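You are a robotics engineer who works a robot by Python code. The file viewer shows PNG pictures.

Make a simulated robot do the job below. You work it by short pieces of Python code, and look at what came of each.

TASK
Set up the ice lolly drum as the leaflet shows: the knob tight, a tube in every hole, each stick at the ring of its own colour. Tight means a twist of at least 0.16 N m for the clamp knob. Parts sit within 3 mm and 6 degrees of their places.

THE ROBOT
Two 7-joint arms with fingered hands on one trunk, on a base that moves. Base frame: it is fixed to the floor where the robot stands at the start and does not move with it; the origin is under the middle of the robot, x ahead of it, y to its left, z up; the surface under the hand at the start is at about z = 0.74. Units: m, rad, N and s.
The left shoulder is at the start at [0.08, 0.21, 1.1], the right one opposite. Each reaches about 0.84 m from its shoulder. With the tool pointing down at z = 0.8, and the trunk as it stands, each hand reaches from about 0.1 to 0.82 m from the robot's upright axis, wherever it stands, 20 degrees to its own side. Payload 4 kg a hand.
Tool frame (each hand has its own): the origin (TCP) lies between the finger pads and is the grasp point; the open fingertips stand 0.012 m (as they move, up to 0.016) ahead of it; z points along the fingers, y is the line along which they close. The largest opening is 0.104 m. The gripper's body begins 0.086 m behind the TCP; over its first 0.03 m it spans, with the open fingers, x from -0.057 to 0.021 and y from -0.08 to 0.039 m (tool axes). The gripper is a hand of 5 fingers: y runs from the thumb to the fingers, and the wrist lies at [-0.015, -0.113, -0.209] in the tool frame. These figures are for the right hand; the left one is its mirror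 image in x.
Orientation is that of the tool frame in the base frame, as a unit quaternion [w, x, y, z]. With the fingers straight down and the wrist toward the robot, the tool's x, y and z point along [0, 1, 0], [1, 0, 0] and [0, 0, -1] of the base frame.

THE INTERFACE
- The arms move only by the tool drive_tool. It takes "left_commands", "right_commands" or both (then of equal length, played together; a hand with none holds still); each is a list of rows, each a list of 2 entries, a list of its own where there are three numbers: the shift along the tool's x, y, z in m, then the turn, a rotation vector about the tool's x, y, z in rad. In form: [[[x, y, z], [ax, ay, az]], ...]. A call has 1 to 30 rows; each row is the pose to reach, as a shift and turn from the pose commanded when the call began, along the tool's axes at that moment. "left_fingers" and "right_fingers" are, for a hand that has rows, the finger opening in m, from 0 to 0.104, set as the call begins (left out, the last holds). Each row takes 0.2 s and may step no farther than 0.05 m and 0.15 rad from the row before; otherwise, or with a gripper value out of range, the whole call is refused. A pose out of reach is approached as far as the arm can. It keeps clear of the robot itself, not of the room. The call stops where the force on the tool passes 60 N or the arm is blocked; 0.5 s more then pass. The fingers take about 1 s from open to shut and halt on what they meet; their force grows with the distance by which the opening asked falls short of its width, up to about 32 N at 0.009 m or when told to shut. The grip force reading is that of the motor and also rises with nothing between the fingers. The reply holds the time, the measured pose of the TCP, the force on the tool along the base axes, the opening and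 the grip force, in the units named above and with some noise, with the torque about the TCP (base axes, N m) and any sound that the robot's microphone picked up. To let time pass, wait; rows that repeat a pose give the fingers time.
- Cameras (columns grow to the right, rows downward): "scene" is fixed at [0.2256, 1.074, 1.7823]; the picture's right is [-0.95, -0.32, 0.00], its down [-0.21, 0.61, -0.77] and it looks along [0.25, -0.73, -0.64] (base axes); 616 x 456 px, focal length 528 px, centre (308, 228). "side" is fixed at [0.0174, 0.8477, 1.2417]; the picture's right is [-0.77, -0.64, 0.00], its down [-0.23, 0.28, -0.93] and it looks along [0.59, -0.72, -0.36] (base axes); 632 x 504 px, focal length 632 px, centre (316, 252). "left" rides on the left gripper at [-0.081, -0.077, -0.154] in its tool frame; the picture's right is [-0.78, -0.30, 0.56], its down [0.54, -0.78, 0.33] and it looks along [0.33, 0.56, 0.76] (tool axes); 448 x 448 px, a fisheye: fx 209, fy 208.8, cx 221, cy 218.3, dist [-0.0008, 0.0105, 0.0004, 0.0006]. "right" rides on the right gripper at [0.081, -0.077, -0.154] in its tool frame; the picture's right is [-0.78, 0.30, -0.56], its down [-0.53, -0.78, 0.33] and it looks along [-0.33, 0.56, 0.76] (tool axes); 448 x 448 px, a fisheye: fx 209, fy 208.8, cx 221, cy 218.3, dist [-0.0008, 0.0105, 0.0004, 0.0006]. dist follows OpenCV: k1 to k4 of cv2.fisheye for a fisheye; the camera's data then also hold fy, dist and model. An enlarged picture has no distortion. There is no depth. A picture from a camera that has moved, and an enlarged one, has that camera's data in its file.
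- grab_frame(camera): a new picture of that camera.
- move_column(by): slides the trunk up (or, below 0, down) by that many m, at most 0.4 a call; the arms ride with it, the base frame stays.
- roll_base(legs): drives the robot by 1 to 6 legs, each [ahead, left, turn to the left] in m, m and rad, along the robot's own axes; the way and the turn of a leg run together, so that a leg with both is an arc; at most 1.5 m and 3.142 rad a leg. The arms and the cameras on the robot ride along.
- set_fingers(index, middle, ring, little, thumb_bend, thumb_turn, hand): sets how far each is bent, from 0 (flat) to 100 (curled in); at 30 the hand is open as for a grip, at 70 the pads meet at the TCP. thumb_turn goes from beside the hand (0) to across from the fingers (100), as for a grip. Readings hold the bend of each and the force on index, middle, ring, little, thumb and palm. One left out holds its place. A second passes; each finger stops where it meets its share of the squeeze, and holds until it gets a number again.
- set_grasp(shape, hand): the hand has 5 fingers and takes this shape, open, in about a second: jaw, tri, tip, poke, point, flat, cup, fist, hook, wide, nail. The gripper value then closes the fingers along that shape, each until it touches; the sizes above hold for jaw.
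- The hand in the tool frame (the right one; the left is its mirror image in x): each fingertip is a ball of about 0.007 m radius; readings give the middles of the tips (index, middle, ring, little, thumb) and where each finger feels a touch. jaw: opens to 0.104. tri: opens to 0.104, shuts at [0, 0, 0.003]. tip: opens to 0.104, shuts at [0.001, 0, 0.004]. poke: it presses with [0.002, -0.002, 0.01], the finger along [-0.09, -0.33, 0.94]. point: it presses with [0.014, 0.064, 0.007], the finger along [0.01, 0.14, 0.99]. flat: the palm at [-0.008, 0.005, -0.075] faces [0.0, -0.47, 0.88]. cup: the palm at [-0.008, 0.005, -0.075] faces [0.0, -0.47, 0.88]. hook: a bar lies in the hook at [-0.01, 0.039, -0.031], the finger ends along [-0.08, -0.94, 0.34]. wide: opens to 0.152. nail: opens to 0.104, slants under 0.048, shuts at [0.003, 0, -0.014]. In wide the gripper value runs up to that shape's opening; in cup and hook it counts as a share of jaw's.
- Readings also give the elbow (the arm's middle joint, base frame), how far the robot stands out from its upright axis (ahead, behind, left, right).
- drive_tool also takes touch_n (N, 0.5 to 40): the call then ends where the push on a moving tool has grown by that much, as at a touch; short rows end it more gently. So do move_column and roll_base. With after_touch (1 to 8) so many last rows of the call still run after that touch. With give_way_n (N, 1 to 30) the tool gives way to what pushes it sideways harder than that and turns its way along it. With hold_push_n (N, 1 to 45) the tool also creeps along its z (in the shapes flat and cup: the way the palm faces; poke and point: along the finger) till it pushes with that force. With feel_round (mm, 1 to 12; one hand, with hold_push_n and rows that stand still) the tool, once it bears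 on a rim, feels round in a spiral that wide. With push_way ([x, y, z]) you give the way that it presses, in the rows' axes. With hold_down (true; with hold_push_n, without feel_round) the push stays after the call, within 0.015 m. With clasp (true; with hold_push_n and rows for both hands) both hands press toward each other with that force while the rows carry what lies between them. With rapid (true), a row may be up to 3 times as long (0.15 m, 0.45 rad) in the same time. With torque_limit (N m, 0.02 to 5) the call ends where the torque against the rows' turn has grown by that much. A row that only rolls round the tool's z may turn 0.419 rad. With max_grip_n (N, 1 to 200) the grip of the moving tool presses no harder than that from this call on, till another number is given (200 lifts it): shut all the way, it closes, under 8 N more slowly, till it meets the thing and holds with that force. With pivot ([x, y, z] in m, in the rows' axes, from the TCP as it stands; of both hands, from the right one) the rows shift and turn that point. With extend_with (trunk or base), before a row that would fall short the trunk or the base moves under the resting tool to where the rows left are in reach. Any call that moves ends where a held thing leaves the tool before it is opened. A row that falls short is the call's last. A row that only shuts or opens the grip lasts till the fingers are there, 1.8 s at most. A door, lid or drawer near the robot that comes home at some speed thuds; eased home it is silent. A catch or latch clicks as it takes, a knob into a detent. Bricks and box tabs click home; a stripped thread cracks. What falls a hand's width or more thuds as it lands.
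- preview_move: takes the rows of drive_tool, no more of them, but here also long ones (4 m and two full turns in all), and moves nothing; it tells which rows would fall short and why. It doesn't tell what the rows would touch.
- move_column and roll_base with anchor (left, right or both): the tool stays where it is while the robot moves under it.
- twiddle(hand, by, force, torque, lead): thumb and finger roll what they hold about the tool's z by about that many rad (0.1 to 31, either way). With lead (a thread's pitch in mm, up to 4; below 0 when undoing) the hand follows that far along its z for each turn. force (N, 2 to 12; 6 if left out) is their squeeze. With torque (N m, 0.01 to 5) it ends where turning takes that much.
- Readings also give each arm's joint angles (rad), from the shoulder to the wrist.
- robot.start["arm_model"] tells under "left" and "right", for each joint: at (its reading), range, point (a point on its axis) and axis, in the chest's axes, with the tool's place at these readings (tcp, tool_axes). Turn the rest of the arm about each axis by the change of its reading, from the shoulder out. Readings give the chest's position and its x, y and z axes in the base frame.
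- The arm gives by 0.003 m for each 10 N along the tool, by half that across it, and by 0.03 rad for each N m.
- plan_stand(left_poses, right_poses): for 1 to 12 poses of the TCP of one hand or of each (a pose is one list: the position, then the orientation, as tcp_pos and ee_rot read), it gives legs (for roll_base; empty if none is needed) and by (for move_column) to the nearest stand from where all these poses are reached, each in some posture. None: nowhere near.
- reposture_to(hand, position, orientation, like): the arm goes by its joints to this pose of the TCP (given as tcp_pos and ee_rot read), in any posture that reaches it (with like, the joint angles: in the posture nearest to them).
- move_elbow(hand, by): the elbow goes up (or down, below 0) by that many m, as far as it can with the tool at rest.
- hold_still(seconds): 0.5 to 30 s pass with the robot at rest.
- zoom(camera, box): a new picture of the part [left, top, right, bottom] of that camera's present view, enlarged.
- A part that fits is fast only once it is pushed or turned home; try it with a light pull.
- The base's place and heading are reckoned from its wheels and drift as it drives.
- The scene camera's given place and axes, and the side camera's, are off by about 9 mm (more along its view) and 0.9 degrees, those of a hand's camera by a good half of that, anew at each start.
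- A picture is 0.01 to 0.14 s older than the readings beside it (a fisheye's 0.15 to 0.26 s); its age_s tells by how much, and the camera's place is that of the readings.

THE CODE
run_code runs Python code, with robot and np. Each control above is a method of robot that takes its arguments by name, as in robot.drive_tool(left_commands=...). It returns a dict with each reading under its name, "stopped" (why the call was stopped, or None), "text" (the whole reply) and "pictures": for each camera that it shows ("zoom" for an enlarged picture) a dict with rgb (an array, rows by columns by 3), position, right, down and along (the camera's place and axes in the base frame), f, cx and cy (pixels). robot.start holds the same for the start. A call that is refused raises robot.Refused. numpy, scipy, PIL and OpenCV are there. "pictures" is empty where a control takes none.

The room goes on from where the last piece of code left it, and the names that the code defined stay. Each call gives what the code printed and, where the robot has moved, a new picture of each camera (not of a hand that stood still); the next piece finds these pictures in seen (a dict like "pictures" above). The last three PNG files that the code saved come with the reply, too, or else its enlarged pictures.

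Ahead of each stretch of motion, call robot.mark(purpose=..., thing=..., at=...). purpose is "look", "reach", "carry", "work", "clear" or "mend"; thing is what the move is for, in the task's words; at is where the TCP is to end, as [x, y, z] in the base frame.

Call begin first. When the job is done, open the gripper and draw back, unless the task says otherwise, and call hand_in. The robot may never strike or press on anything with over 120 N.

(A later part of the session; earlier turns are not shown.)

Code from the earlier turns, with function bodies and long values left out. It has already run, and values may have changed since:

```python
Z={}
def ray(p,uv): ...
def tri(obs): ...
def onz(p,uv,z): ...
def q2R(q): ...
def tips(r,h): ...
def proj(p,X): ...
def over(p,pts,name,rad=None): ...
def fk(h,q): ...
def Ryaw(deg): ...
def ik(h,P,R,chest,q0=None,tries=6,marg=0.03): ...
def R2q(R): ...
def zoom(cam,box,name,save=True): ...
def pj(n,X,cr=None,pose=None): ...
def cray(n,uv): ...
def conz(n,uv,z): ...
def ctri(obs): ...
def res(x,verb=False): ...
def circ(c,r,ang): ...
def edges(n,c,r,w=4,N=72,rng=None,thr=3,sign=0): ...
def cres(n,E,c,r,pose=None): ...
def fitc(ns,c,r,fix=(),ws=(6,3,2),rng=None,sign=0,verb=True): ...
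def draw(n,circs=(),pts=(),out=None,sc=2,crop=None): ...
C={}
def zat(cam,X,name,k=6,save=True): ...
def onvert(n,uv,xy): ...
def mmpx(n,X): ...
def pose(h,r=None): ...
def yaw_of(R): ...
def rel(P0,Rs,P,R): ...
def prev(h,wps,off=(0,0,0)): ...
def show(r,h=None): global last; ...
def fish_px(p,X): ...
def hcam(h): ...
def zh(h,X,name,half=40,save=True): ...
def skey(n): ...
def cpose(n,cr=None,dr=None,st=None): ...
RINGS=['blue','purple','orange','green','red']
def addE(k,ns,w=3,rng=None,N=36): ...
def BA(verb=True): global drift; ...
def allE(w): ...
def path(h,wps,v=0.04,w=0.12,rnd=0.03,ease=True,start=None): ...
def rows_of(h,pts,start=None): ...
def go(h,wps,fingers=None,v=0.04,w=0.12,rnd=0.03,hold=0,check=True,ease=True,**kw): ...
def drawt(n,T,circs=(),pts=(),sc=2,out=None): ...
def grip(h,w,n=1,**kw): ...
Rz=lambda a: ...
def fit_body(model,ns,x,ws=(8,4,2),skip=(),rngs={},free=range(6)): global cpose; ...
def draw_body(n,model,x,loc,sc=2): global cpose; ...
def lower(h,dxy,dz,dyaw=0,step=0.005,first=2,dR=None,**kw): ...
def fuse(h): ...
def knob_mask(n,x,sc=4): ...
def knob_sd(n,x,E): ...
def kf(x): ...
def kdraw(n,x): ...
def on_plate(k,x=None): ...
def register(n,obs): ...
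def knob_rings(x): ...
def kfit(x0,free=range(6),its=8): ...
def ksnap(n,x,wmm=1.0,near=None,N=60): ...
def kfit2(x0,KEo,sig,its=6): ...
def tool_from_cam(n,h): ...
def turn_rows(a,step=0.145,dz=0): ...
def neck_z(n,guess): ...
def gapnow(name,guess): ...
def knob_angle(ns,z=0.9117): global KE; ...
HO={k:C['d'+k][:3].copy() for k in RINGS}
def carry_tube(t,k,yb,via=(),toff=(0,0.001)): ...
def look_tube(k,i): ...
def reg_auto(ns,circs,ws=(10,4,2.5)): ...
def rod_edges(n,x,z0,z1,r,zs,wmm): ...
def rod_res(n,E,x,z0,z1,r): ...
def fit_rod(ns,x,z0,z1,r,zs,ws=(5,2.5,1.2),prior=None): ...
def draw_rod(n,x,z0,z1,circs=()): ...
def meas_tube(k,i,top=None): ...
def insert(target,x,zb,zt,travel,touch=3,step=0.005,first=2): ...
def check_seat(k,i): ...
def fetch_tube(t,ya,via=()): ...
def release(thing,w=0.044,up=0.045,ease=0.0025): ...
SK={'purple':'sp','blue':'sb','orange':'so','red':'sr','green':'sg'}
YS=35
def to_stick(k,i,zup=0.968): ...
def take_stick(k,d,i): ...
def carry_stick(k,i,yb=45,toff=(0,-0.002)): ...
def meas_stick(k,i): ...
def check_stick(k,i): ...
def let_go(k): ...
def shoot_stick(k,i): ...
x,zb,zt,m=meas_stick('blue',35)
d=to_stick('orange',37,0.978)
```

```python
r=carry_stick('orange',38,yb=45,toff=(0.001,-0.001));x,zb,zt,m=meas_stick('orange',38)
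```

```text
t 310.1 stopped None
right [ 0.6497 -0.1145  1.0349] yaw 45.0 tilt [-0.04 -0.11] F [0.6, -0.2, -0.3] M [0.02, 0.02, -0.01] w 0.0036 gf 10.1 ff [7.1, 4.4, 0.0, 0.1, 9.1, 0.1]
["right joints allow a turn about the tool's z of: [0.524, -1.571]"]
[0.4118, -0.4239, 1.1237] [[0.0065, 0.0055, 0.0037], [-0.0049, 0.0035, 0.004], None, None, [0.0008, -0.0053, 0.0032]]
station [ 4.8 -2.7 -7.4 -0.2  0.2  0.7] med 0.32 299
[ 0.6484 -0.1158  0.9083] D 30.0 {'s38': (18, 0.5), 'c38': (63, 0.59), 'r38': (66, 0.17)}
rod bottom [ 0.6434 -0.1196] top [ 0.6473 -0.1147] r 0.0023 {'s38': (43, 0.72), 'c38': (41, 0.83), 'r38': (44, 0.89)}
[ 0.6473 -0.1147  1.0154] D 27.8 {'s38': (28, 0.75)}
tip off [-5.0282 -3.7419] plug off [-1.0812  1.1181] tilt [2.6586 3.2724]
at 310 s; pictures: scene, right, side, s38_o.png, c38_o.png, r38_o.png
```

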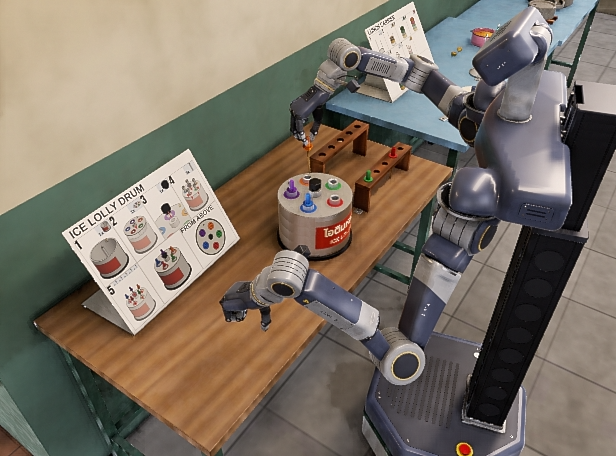

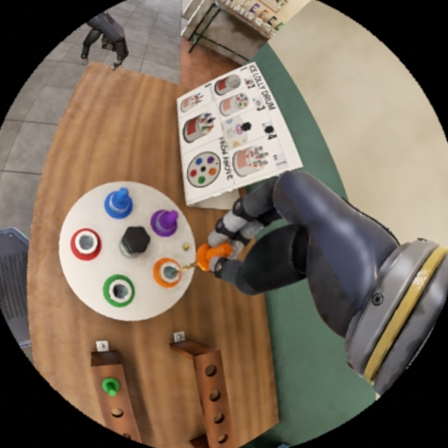

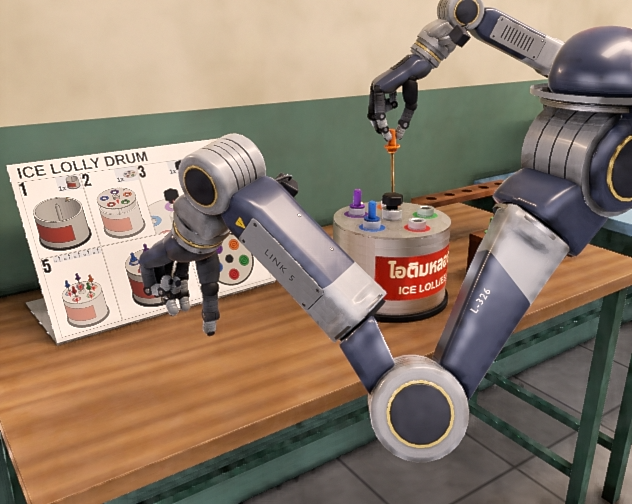

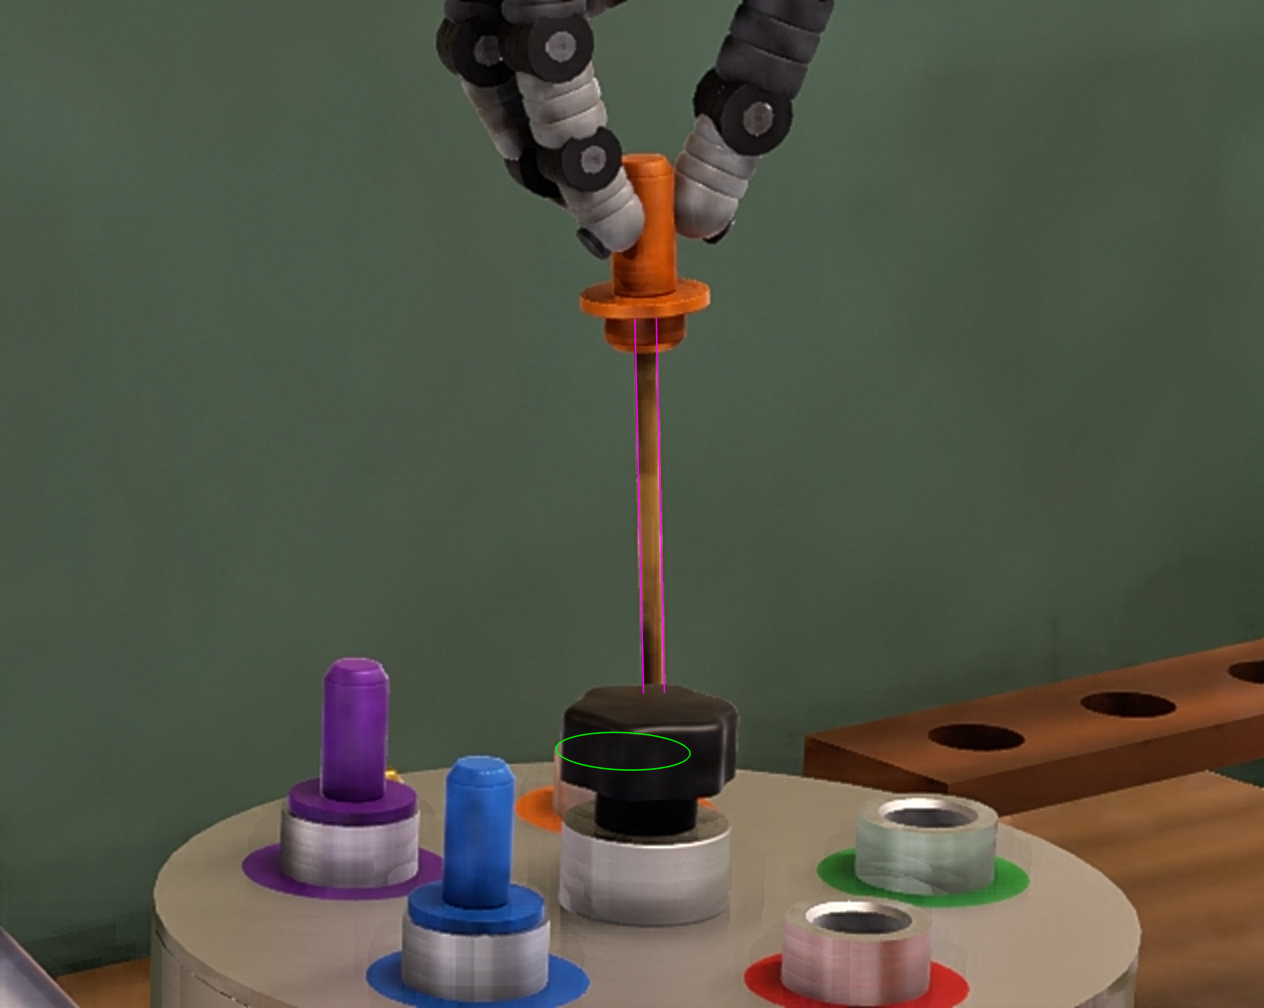

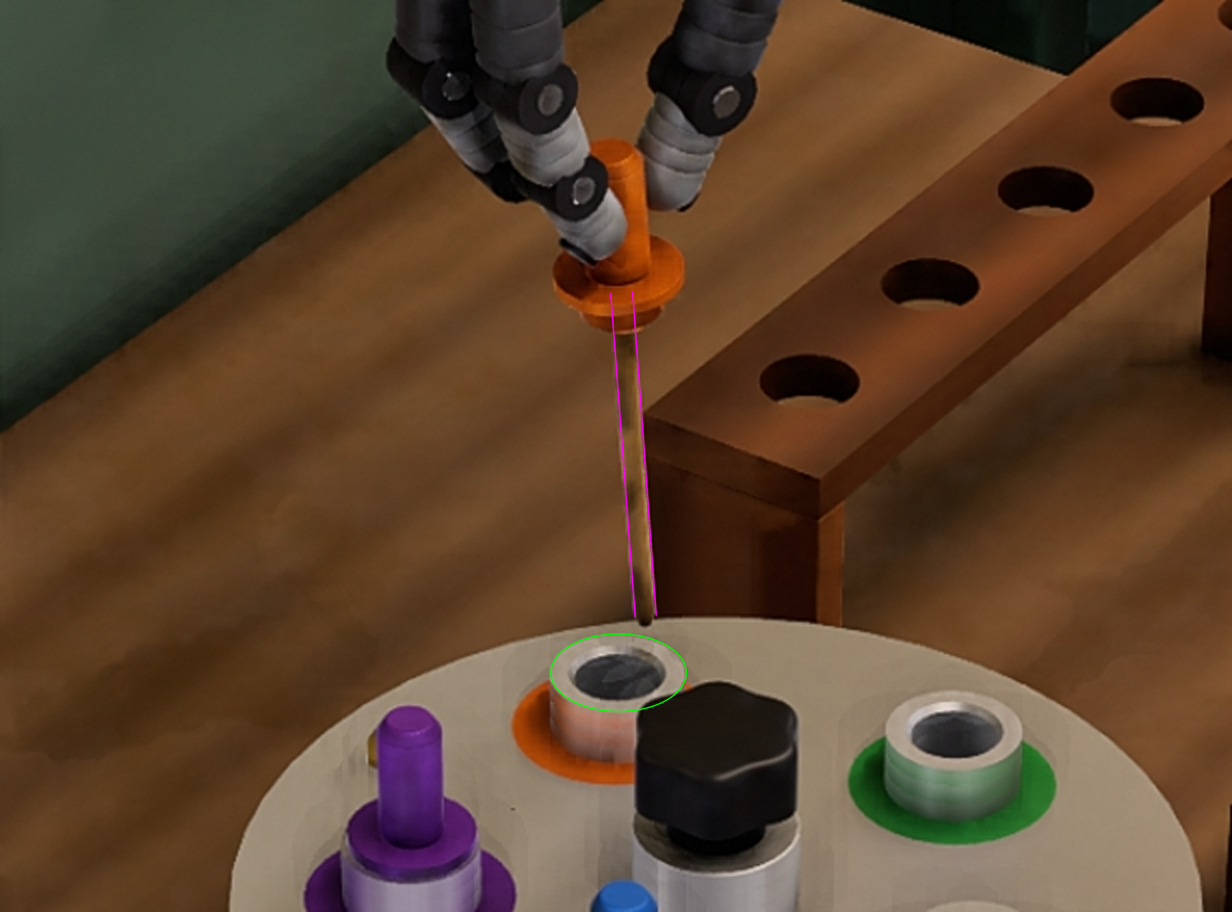

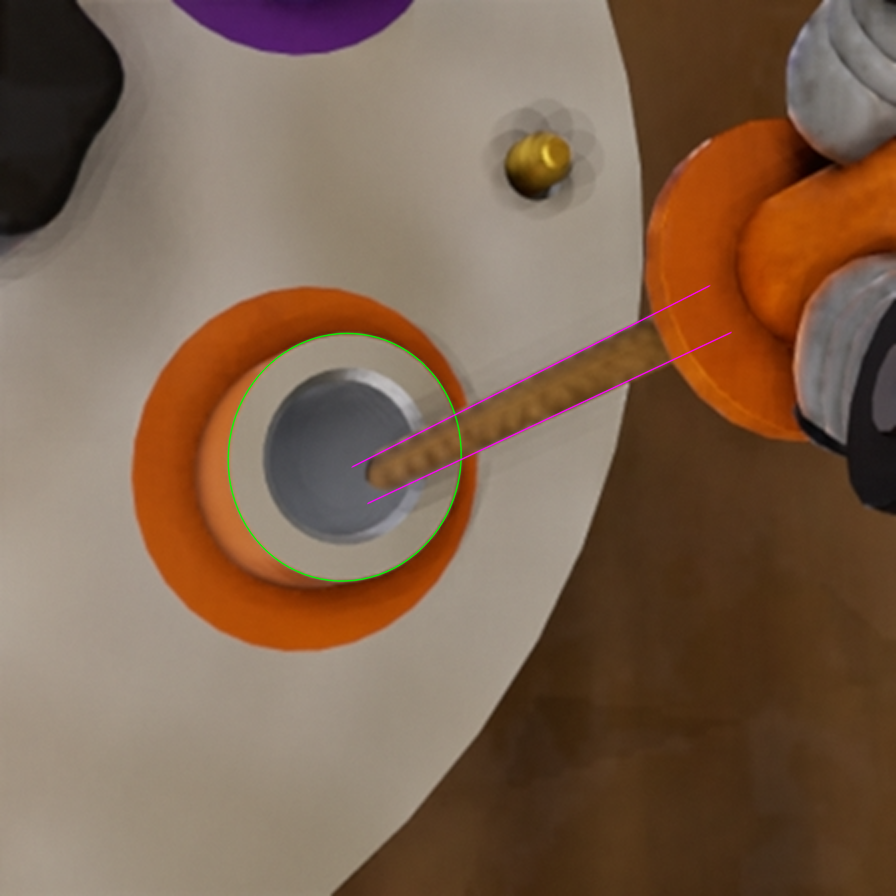

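```python
zc=onvert('s38',(645/2,306/2),x[2:4])[0];print(zc)
r=insert(m,x,zb,zt,float(zc-0.9083+0.003),touch=3);check_stick('orange',39)
```

```text
1.009585385081613
dR [ 3.27 -2.65  0.  ] dxy [-0.2172 -2.7167]
t 315.1 stopped stopped in row 21 (right hand): the force on the tool changed by as much as was asked; the commanded pose now lies on the row's line, as far along as the tool got
right [ 0.6488 -0.116   0.9329] yaw 44.9 tilt [2.52 2.8 ] F [-0.4, -0.1, 1.2] M [-0.02, 0.0, 0.01] w 0.0034 gf 9.8 ff [8.7, 5.3, 0.0, 0.0, 9.5, 0.0]
["right joints allow a turn about the tool's z of: [3.142, -2.618]", "stopped in row 21 (right hand): the force on the tool changed by as much as was asked; the commanded pose now lies on the row's line, as far along as the tool got"]
at 315 s; pictures: scene, right, side, s39_o.png, c39_o.png
```

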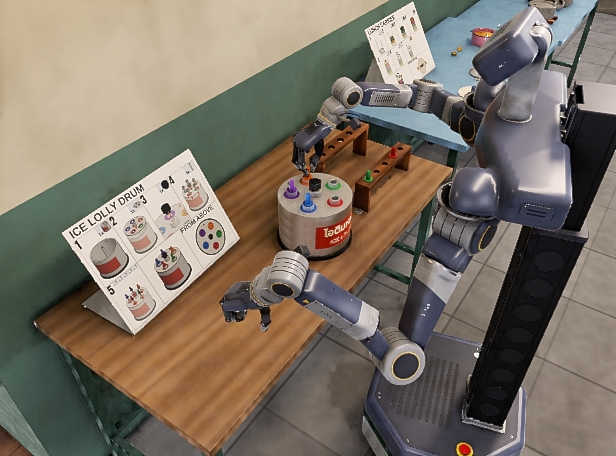

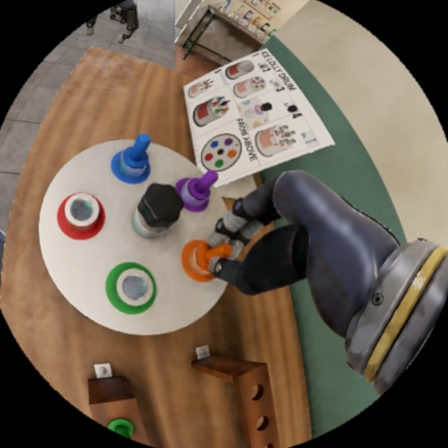

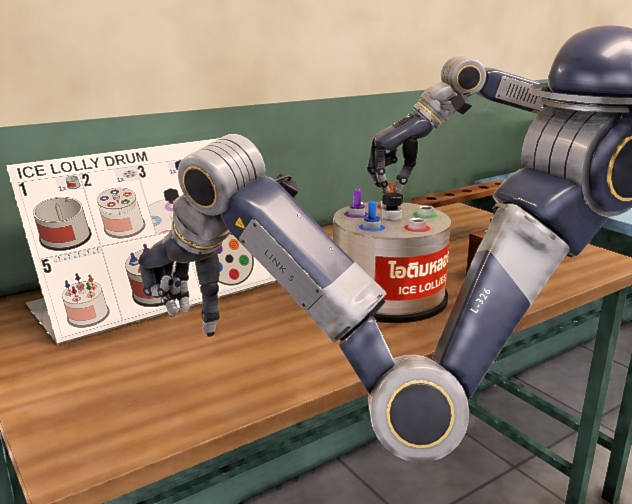

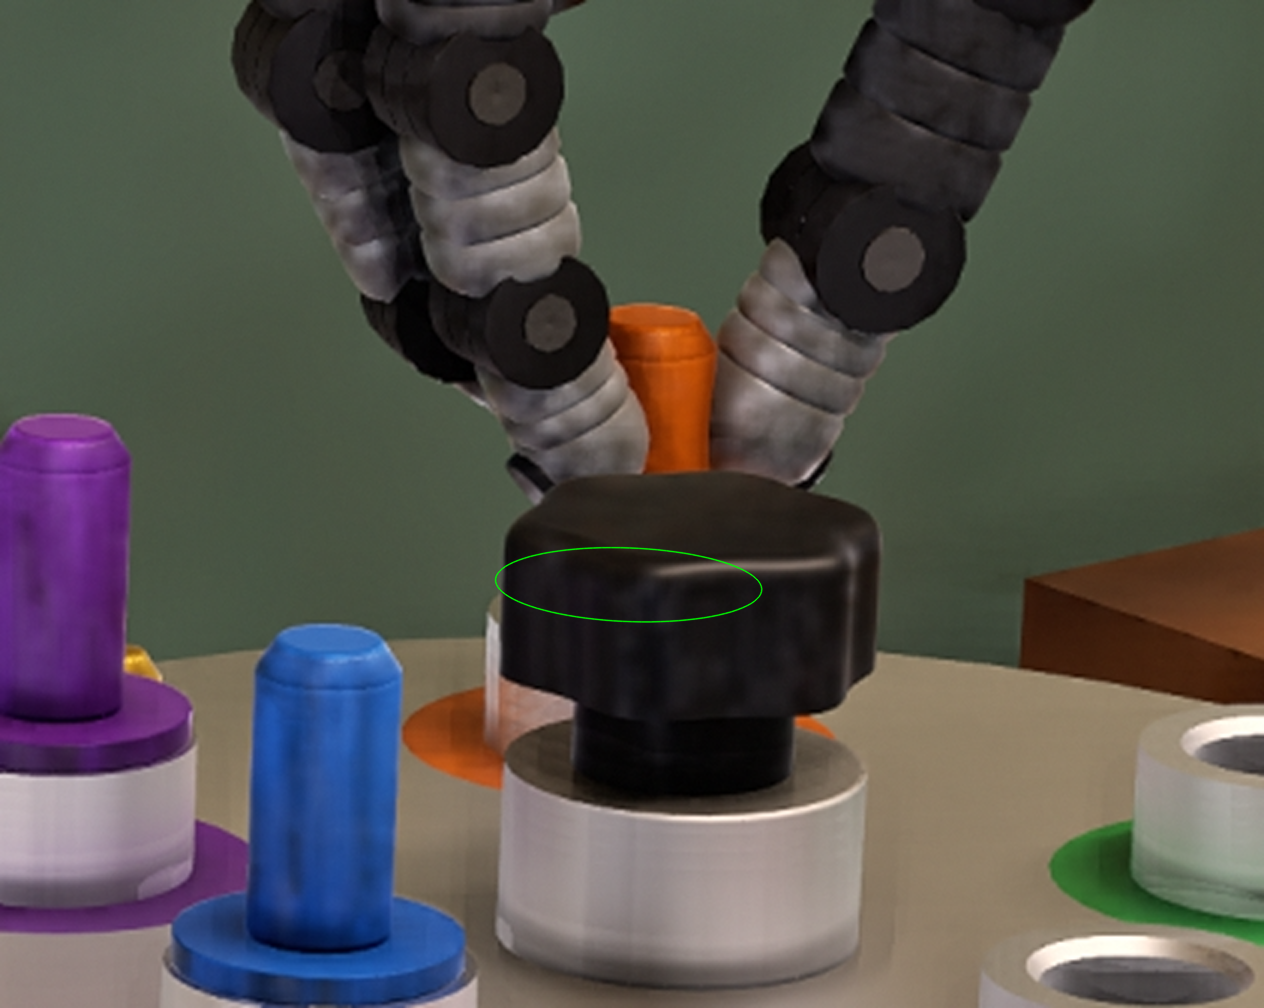

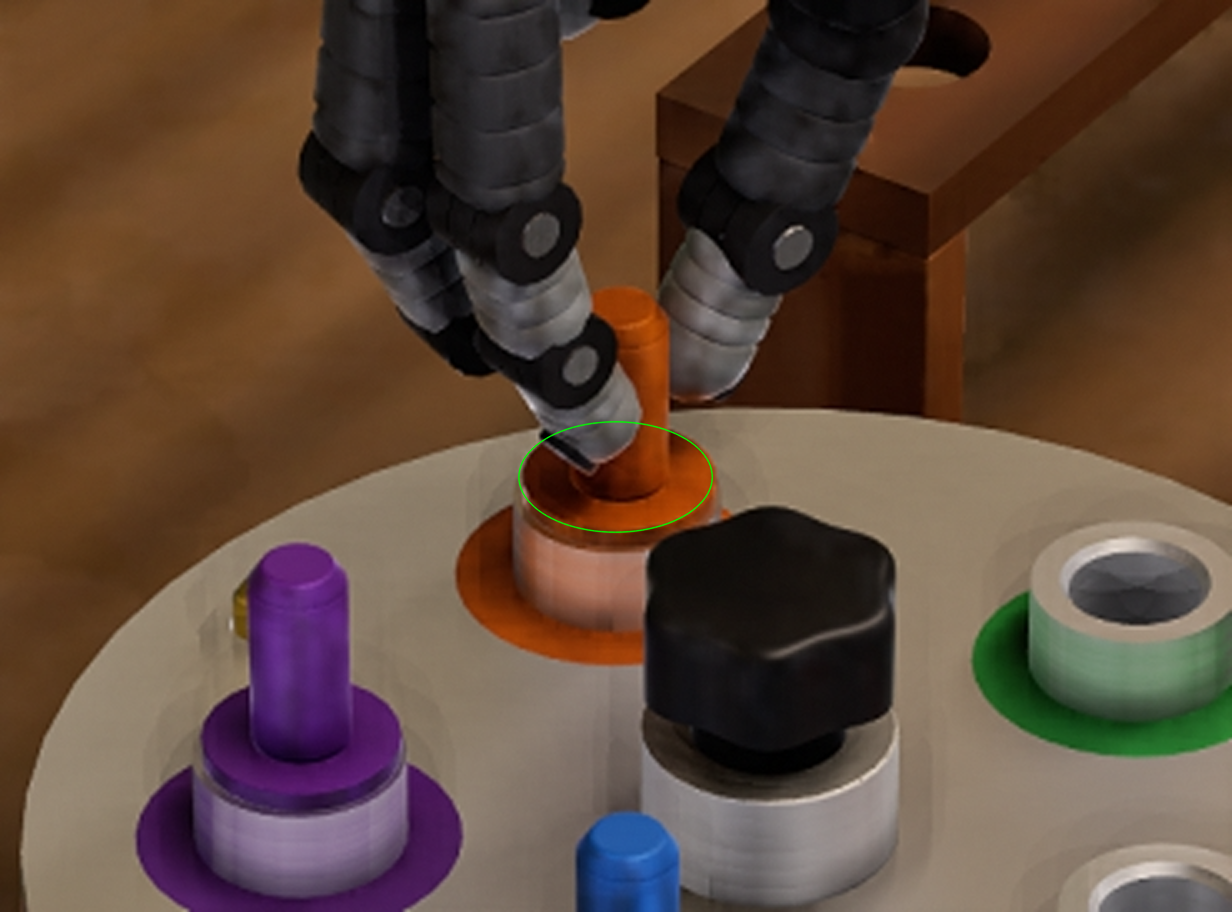

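```python
import inspect
print(HO, SK, YS)
print(pose('right'))
```

```text
{'blue': array([0.6045, 0.0019, 0.8943]), 'purple': array([ 0.6694, -0.0406,  0.8943]), 'orange': array([ 0.649 , -0.1155,  0.8943]), 'green': array([ 0.5715, -0.1192,  0.8943]), 'red': array([ 0.5441, -0.0467,  0.8943])} {'purple': 'sp', 'blue': 'sb', 'orange': 'so', 'red': 'sr', 'green': 'sg'} 35
(array([ 0.6488, -0.116 ,  0.9329]), array([[-0.7063,  0.7065,  0.0441],
       [ 0.7079,  0.7046,  0.0488],
       [ 0.0034,  0.0657, -0.9978]]))
at 315 s; pictures: none, as the robot has not moved
```

```python
let_go('orange'); d=to_stick('red',40,0.978); assert np.abs(d).max()<0.005
r=take_stick('red',d+0.001*Ryaw(YS)[:2,1],40)
```

```text
t 316.8 stopped None
right [ 0.6488 -0.116   0.9328] yaw 44.9 tilt [2.52 2.8 ] F [0.8, 0.2, -0.7] M [0.01, 0.02, 0.02] w 0.0376 gf 0.0 ff [0.0, 0.0, 0.0, 0.0, 0.1, 0.0]
["right joints allow a turn about the tool's z of: [3.142, -2.618]"]
[[0.0092, 0.0252, 0.004], [-0.0094, 0.0247, 0.0042]] [0.0, -0.0264, 0.0029]
t 319.9 stopped None
right [ 0.4593 -0.4231  0.8866] yaw 35.1 tilt [-0.05 -0.1 ] F [-0.5, 0.6, -0.1] M [-0.02, -0.03, -0.03] w 0.0376 gf 0.1 ff [0.0, 0.0, 0.0, 0.0, 0.0, 0.1]
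["right joints allow a turn about the tool's z of: [1.745, -2.618]"]
[0.1222, -0.4467, 0.9394] [1.82, 0.993, -1.103, 1.817, 1.534, -1.646, -0.75]
tcp [ 0.4593 -0.4231  0.8866] by camera [ 0.4594 -0.4229  0.8878]
[ 0.4606 -0.4201  0.8393] D 27.8 {'r40': (72, 0.2)}
by camera [1.1857 2.7204] by map [0.0529 1.5855]
t 321.1 stopped None
right [ 0.4625 -0.4206  0.8606] yaw 35.1 tilt [ 0.05 -0.15] F [-0.2, 1.0, 0.0] M [-0.02, -0.04, -0.01] w 0.0376 gf 0.1 ff [0.0, 0.0, 0.0, 0.0, 0.1, 0.1]
["right joints allow a turn about the tool's z of: [1.745, -2.618]"]
t 323.2 stopped None
right [ 0.4623 -0.4207  0.8606] yaw 35.1 tilt [-0.05 -0.1 ] F [-0.4, -0.5, 0.3] M [0.03, 0.02, -0.01] w 0.0069 gf 7.3 ff [3.4, 3.1, 0.0, 0.0, 6.2, 0.1]
["right joints allow a turn about the tool's z of: [1.745, -2.618]"]
[[0.0095, 0.0092, 0.0034], [-0.0093, 0.007, 0.0041]] [-0.0002, -0.0123, 0.0024]
[[0.005, 0.0054, 0.0043], [-0.0038, 0.0033, 0.0039], None, None, [-0.0002, -0.0069, 0.003]]
at 323 s; pictures: scene, right, side, r40_o.png, cg40_o.png, rg40_o.png
```

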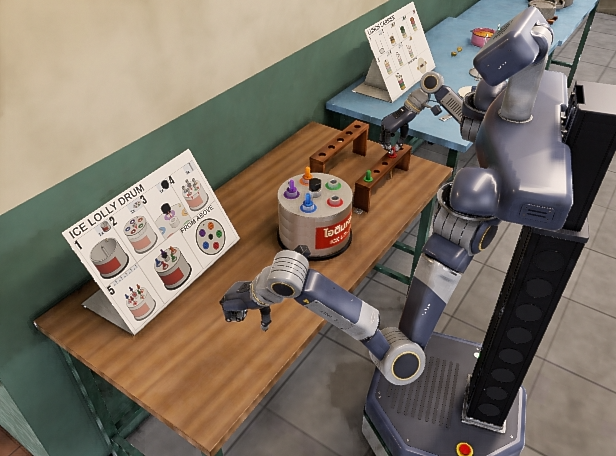

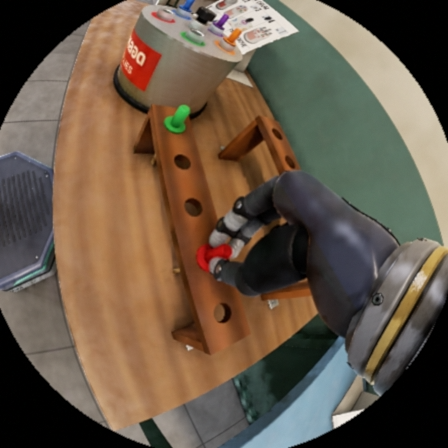

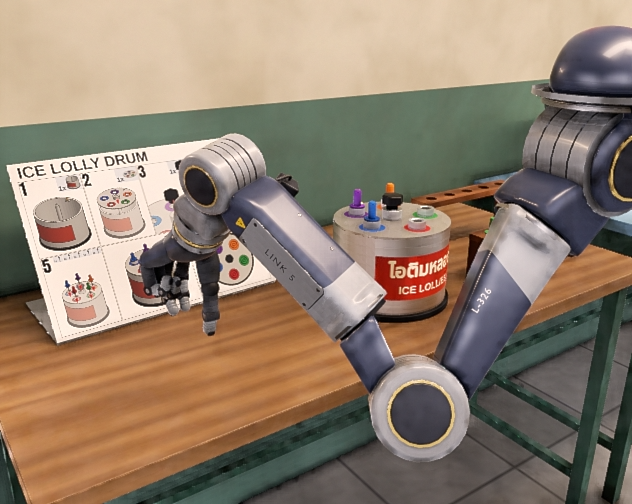

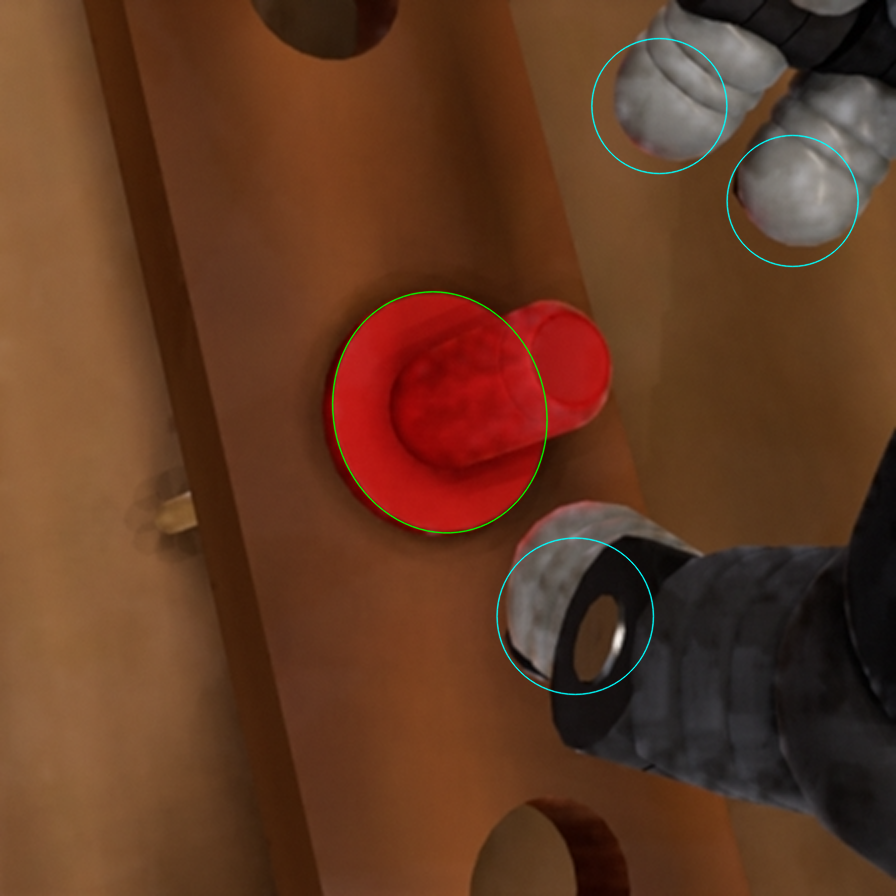

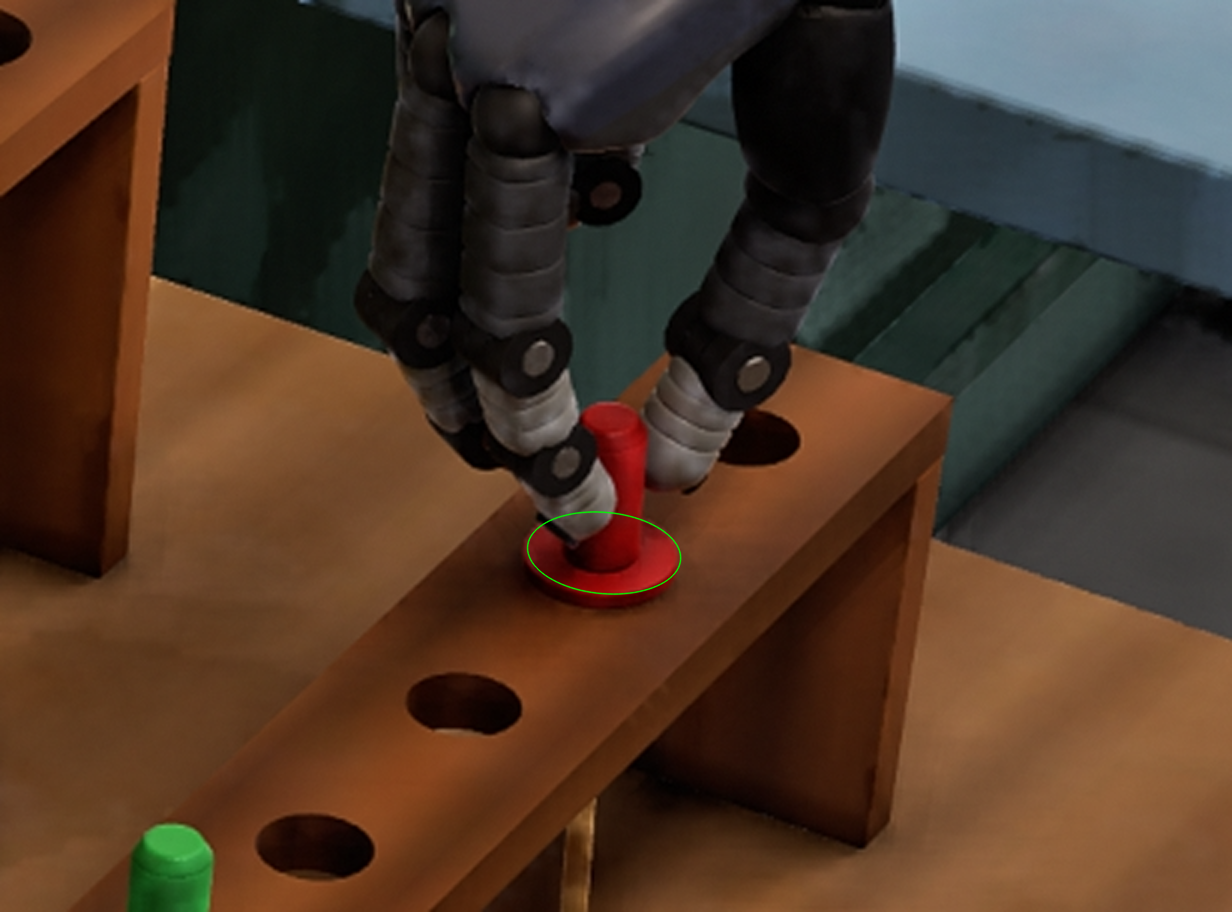

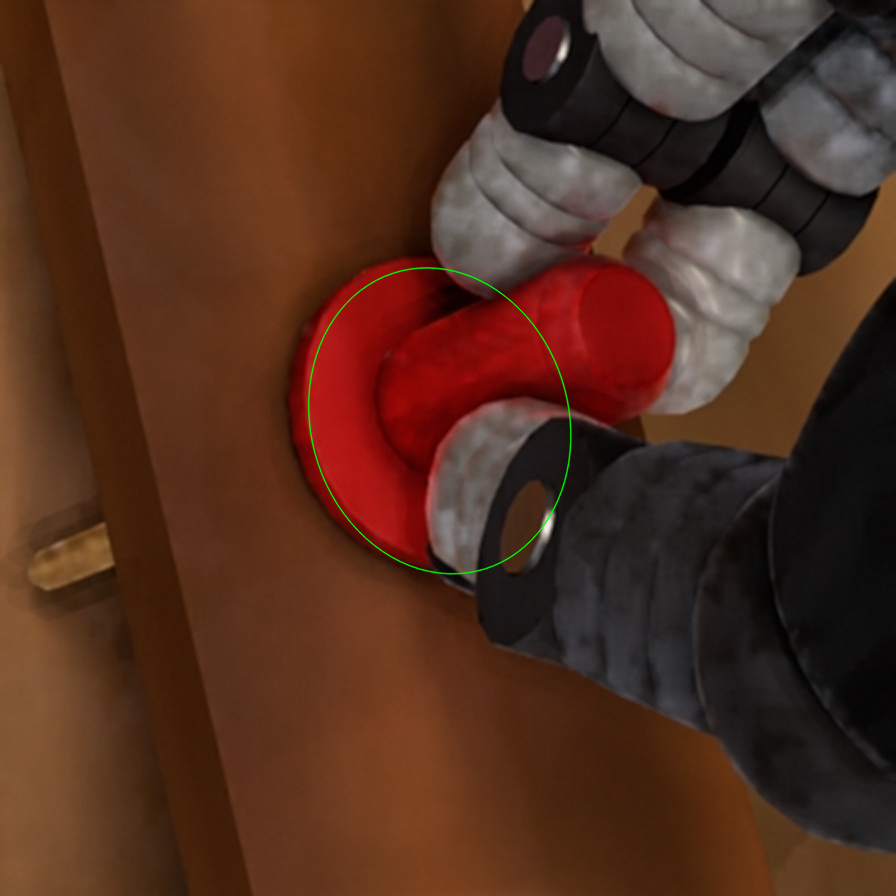

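```python
r=carry_stick('red',41,yb=45,toff=(0.0005,-0.001)); x,zb,zt,m=meas_stick('red',41)
```

```text
t 328.1 stopped None
right [ 0.5452 -0.0468  1.0385] yaw 45.1 tilt [0.19 0.17] F [-0.3, -1.2, 0.2] M [-0.01, 0.07, 0.04] w 0.0052 gf 9.6 ff [6.1, 5.9, 0.1, 0.1, 8.6, 0.0]
["right joints allow a turn about the tool's z of: [0.175, -2.269]"]
[0.4194, -0.4168, 1.146] [[0.0045, 0.0045, 0.0041], [-0.0041, 0.0044, 0.0048], None, None, [0.0001, -0.0073, 0.0026]]
station [ 0.6  0.9 -2.5 -0.3  0.1  1.6] med 0.31 285
[ 0.5445 -0.047   0.9083] D 30.0 {'s41': (61, 0.32), 'c41': (70, 0.32), 'r41': (69, 0.18)}
rod bottom [ 0.541  -0.0516] top [ 0.5431 -0.0474] r 0.0023 {'s41': (43, 0.47), 'c41': (44, 0.52), 'r41': (44, 0.91)}
[ 0.5431 -0.0474  1.0177] D 27.8 {'s41': (70, 0.53)}
tip off [-3.5159 -4.6396] plug off [-1.4028 -0.3858] tilt [1.4241 2.865 ]
at 328 s; pictures: scene, right, side, s41_o.png, c41_o.png, r41_o.png
```

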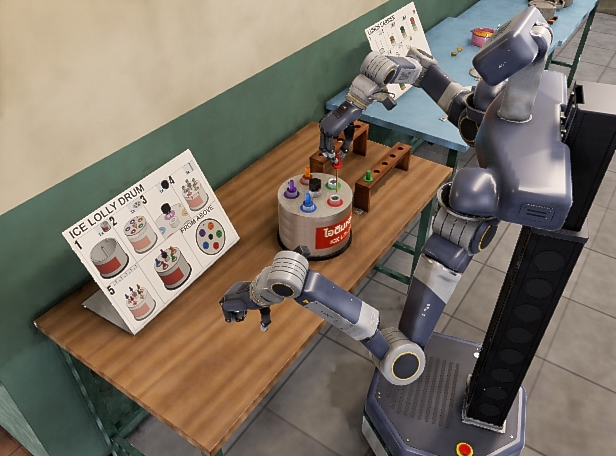

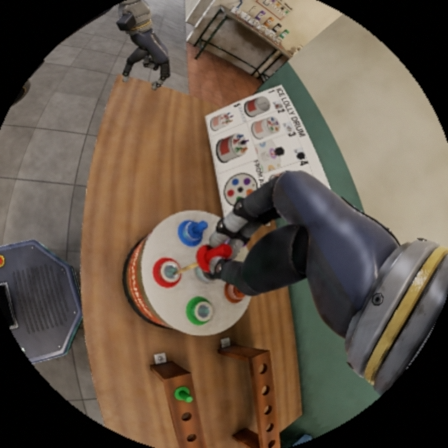

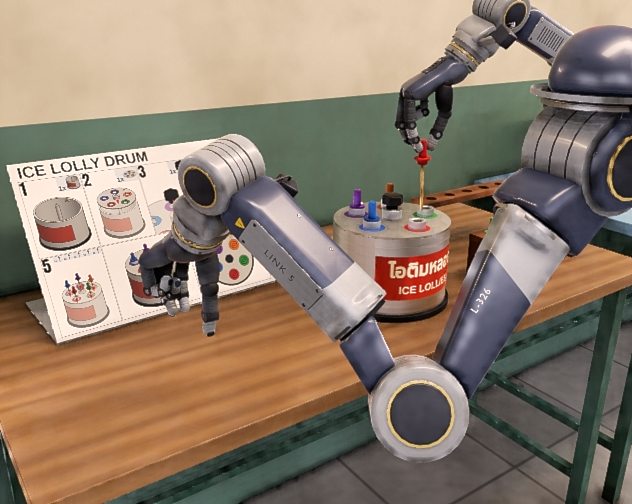

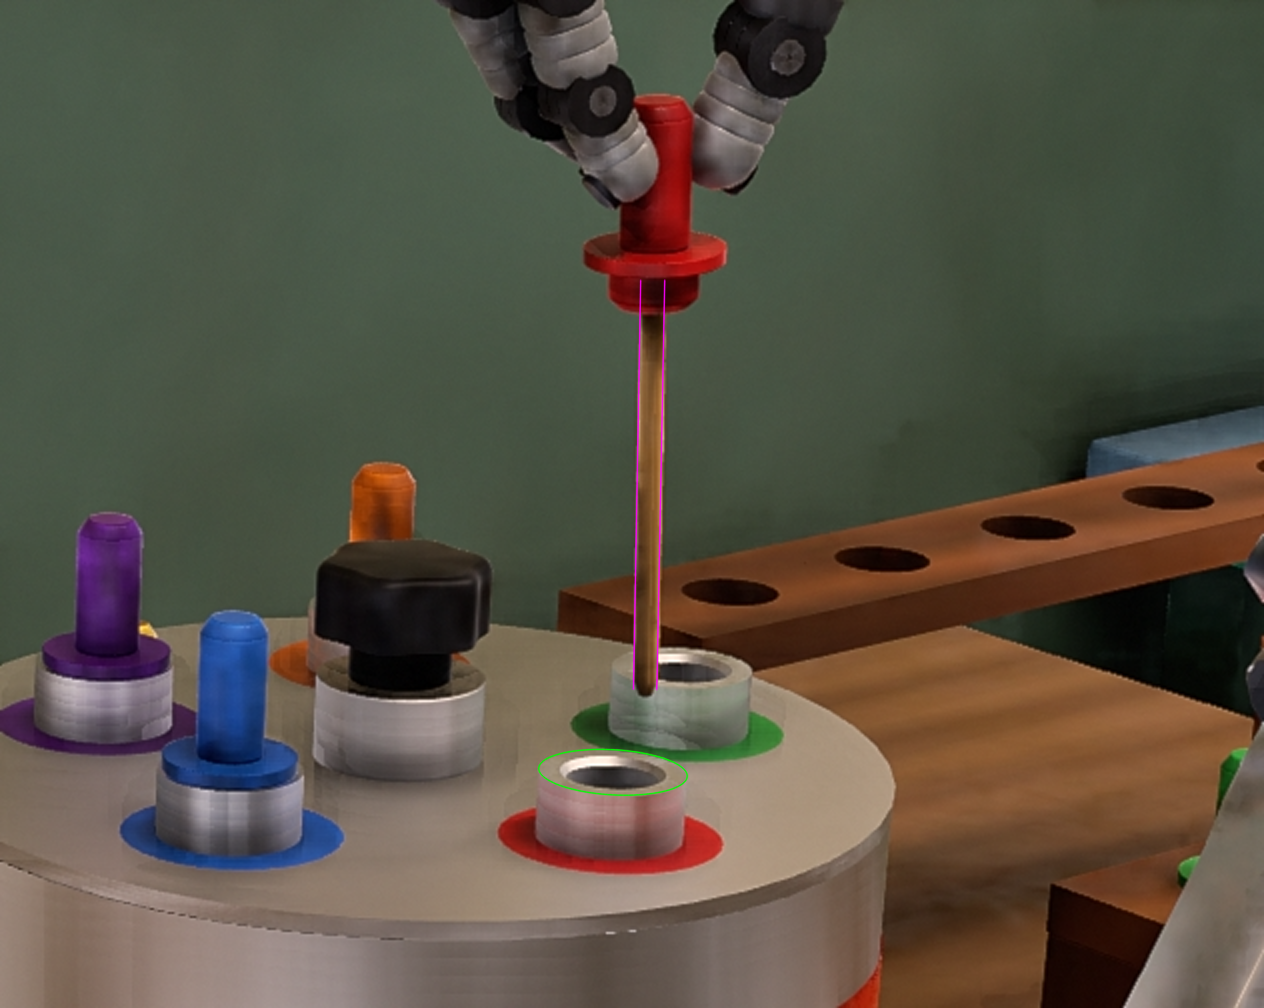

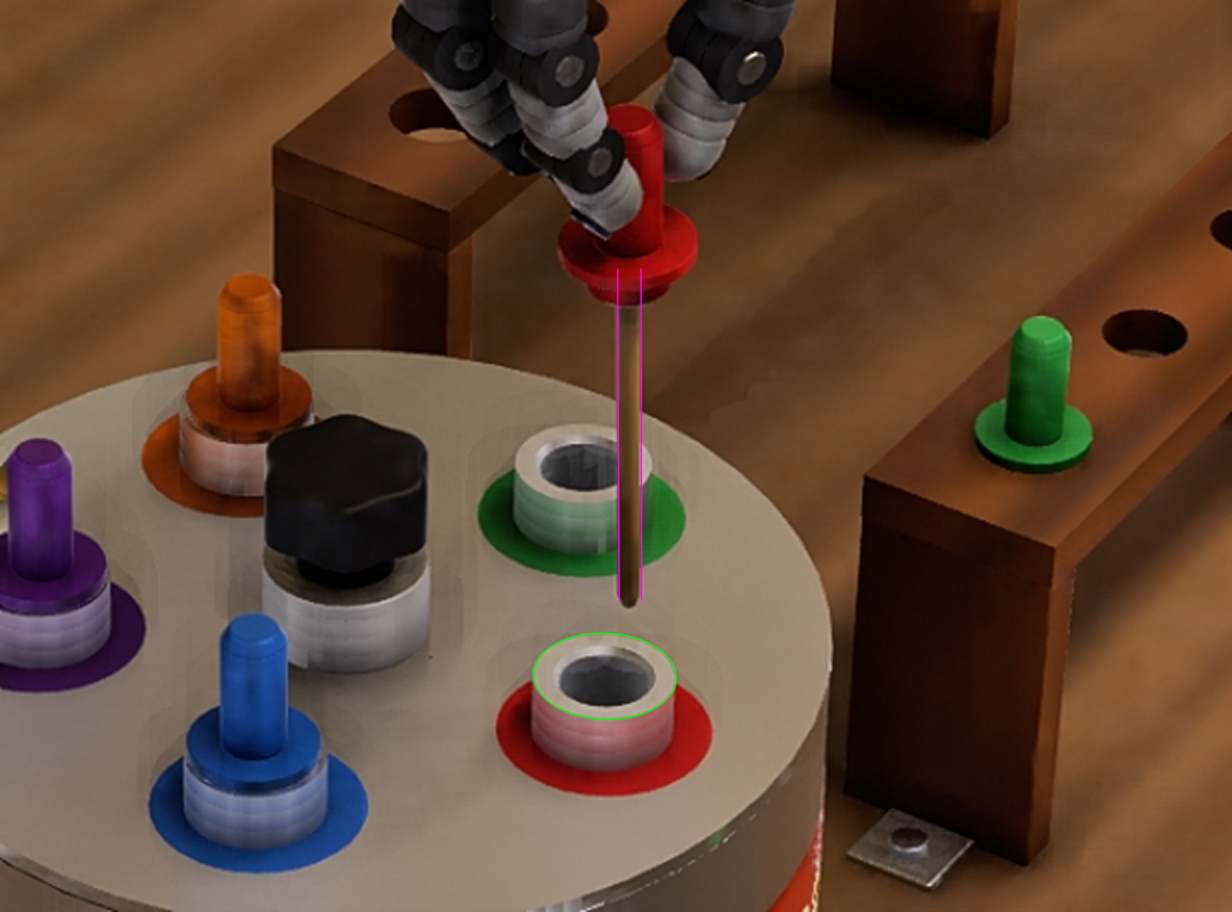

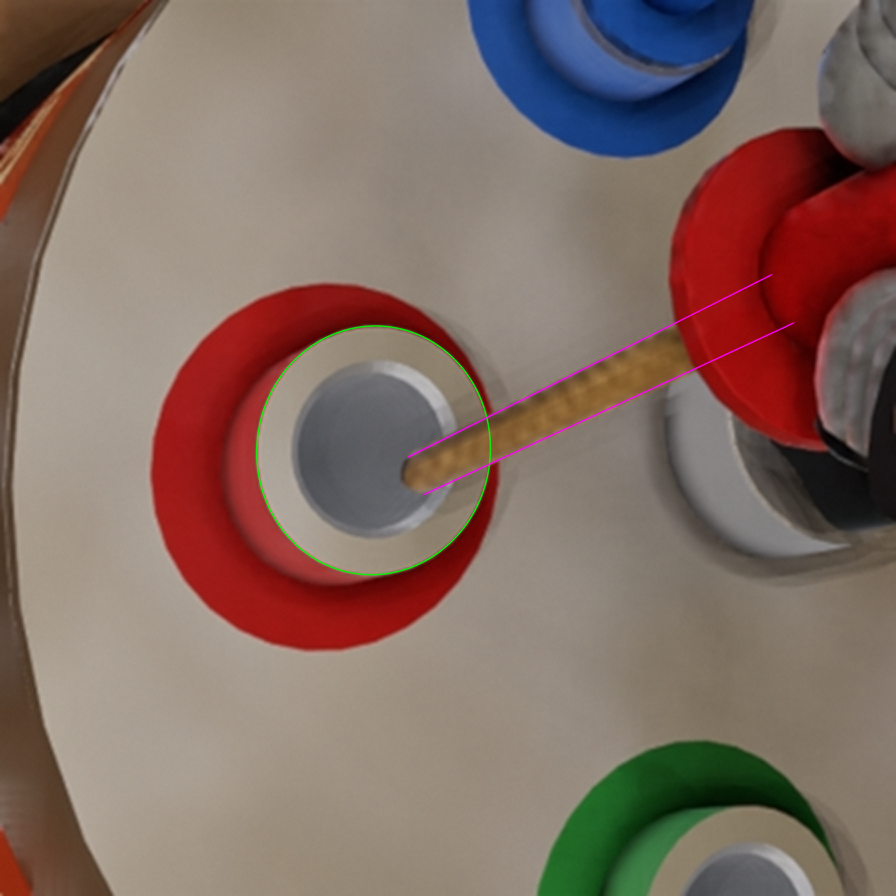

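```python
r=insert(m,x,zb,zt,0.1092,touch=3); check_stick('red',42)
```

```text
dR [ 2.86 -1.42  0.  ] dxy [ 0.7071 -1.0145]
t 333.3 stopped stopped in row 22 (right hand): the force on the tool changed by as much as was asked; the commanded pose now lies on the row's line, as far along as the tool got
right [ 0.5459 -0.0459  0.9335] yaw 45.1 tilt [1.44 2.88] F [0.1, -0.1, -0.3] M [0.0, -0.01, -0.05] w 0.0052 gf 10.4 ff [5.7, 4.3, 0.0, 0.1, 8.4, 0.0]
["right joints allow a turn about the tool's z of: [2.443, -3.316]", "stopped in row 22 (right hand): the force on the tool changed by as much as was asked; the commanded pose now lies on the row's line, as far along as the tool got"]
at 333 s; pictures: scene, right, side, s42_o.png, c42_o.png
```

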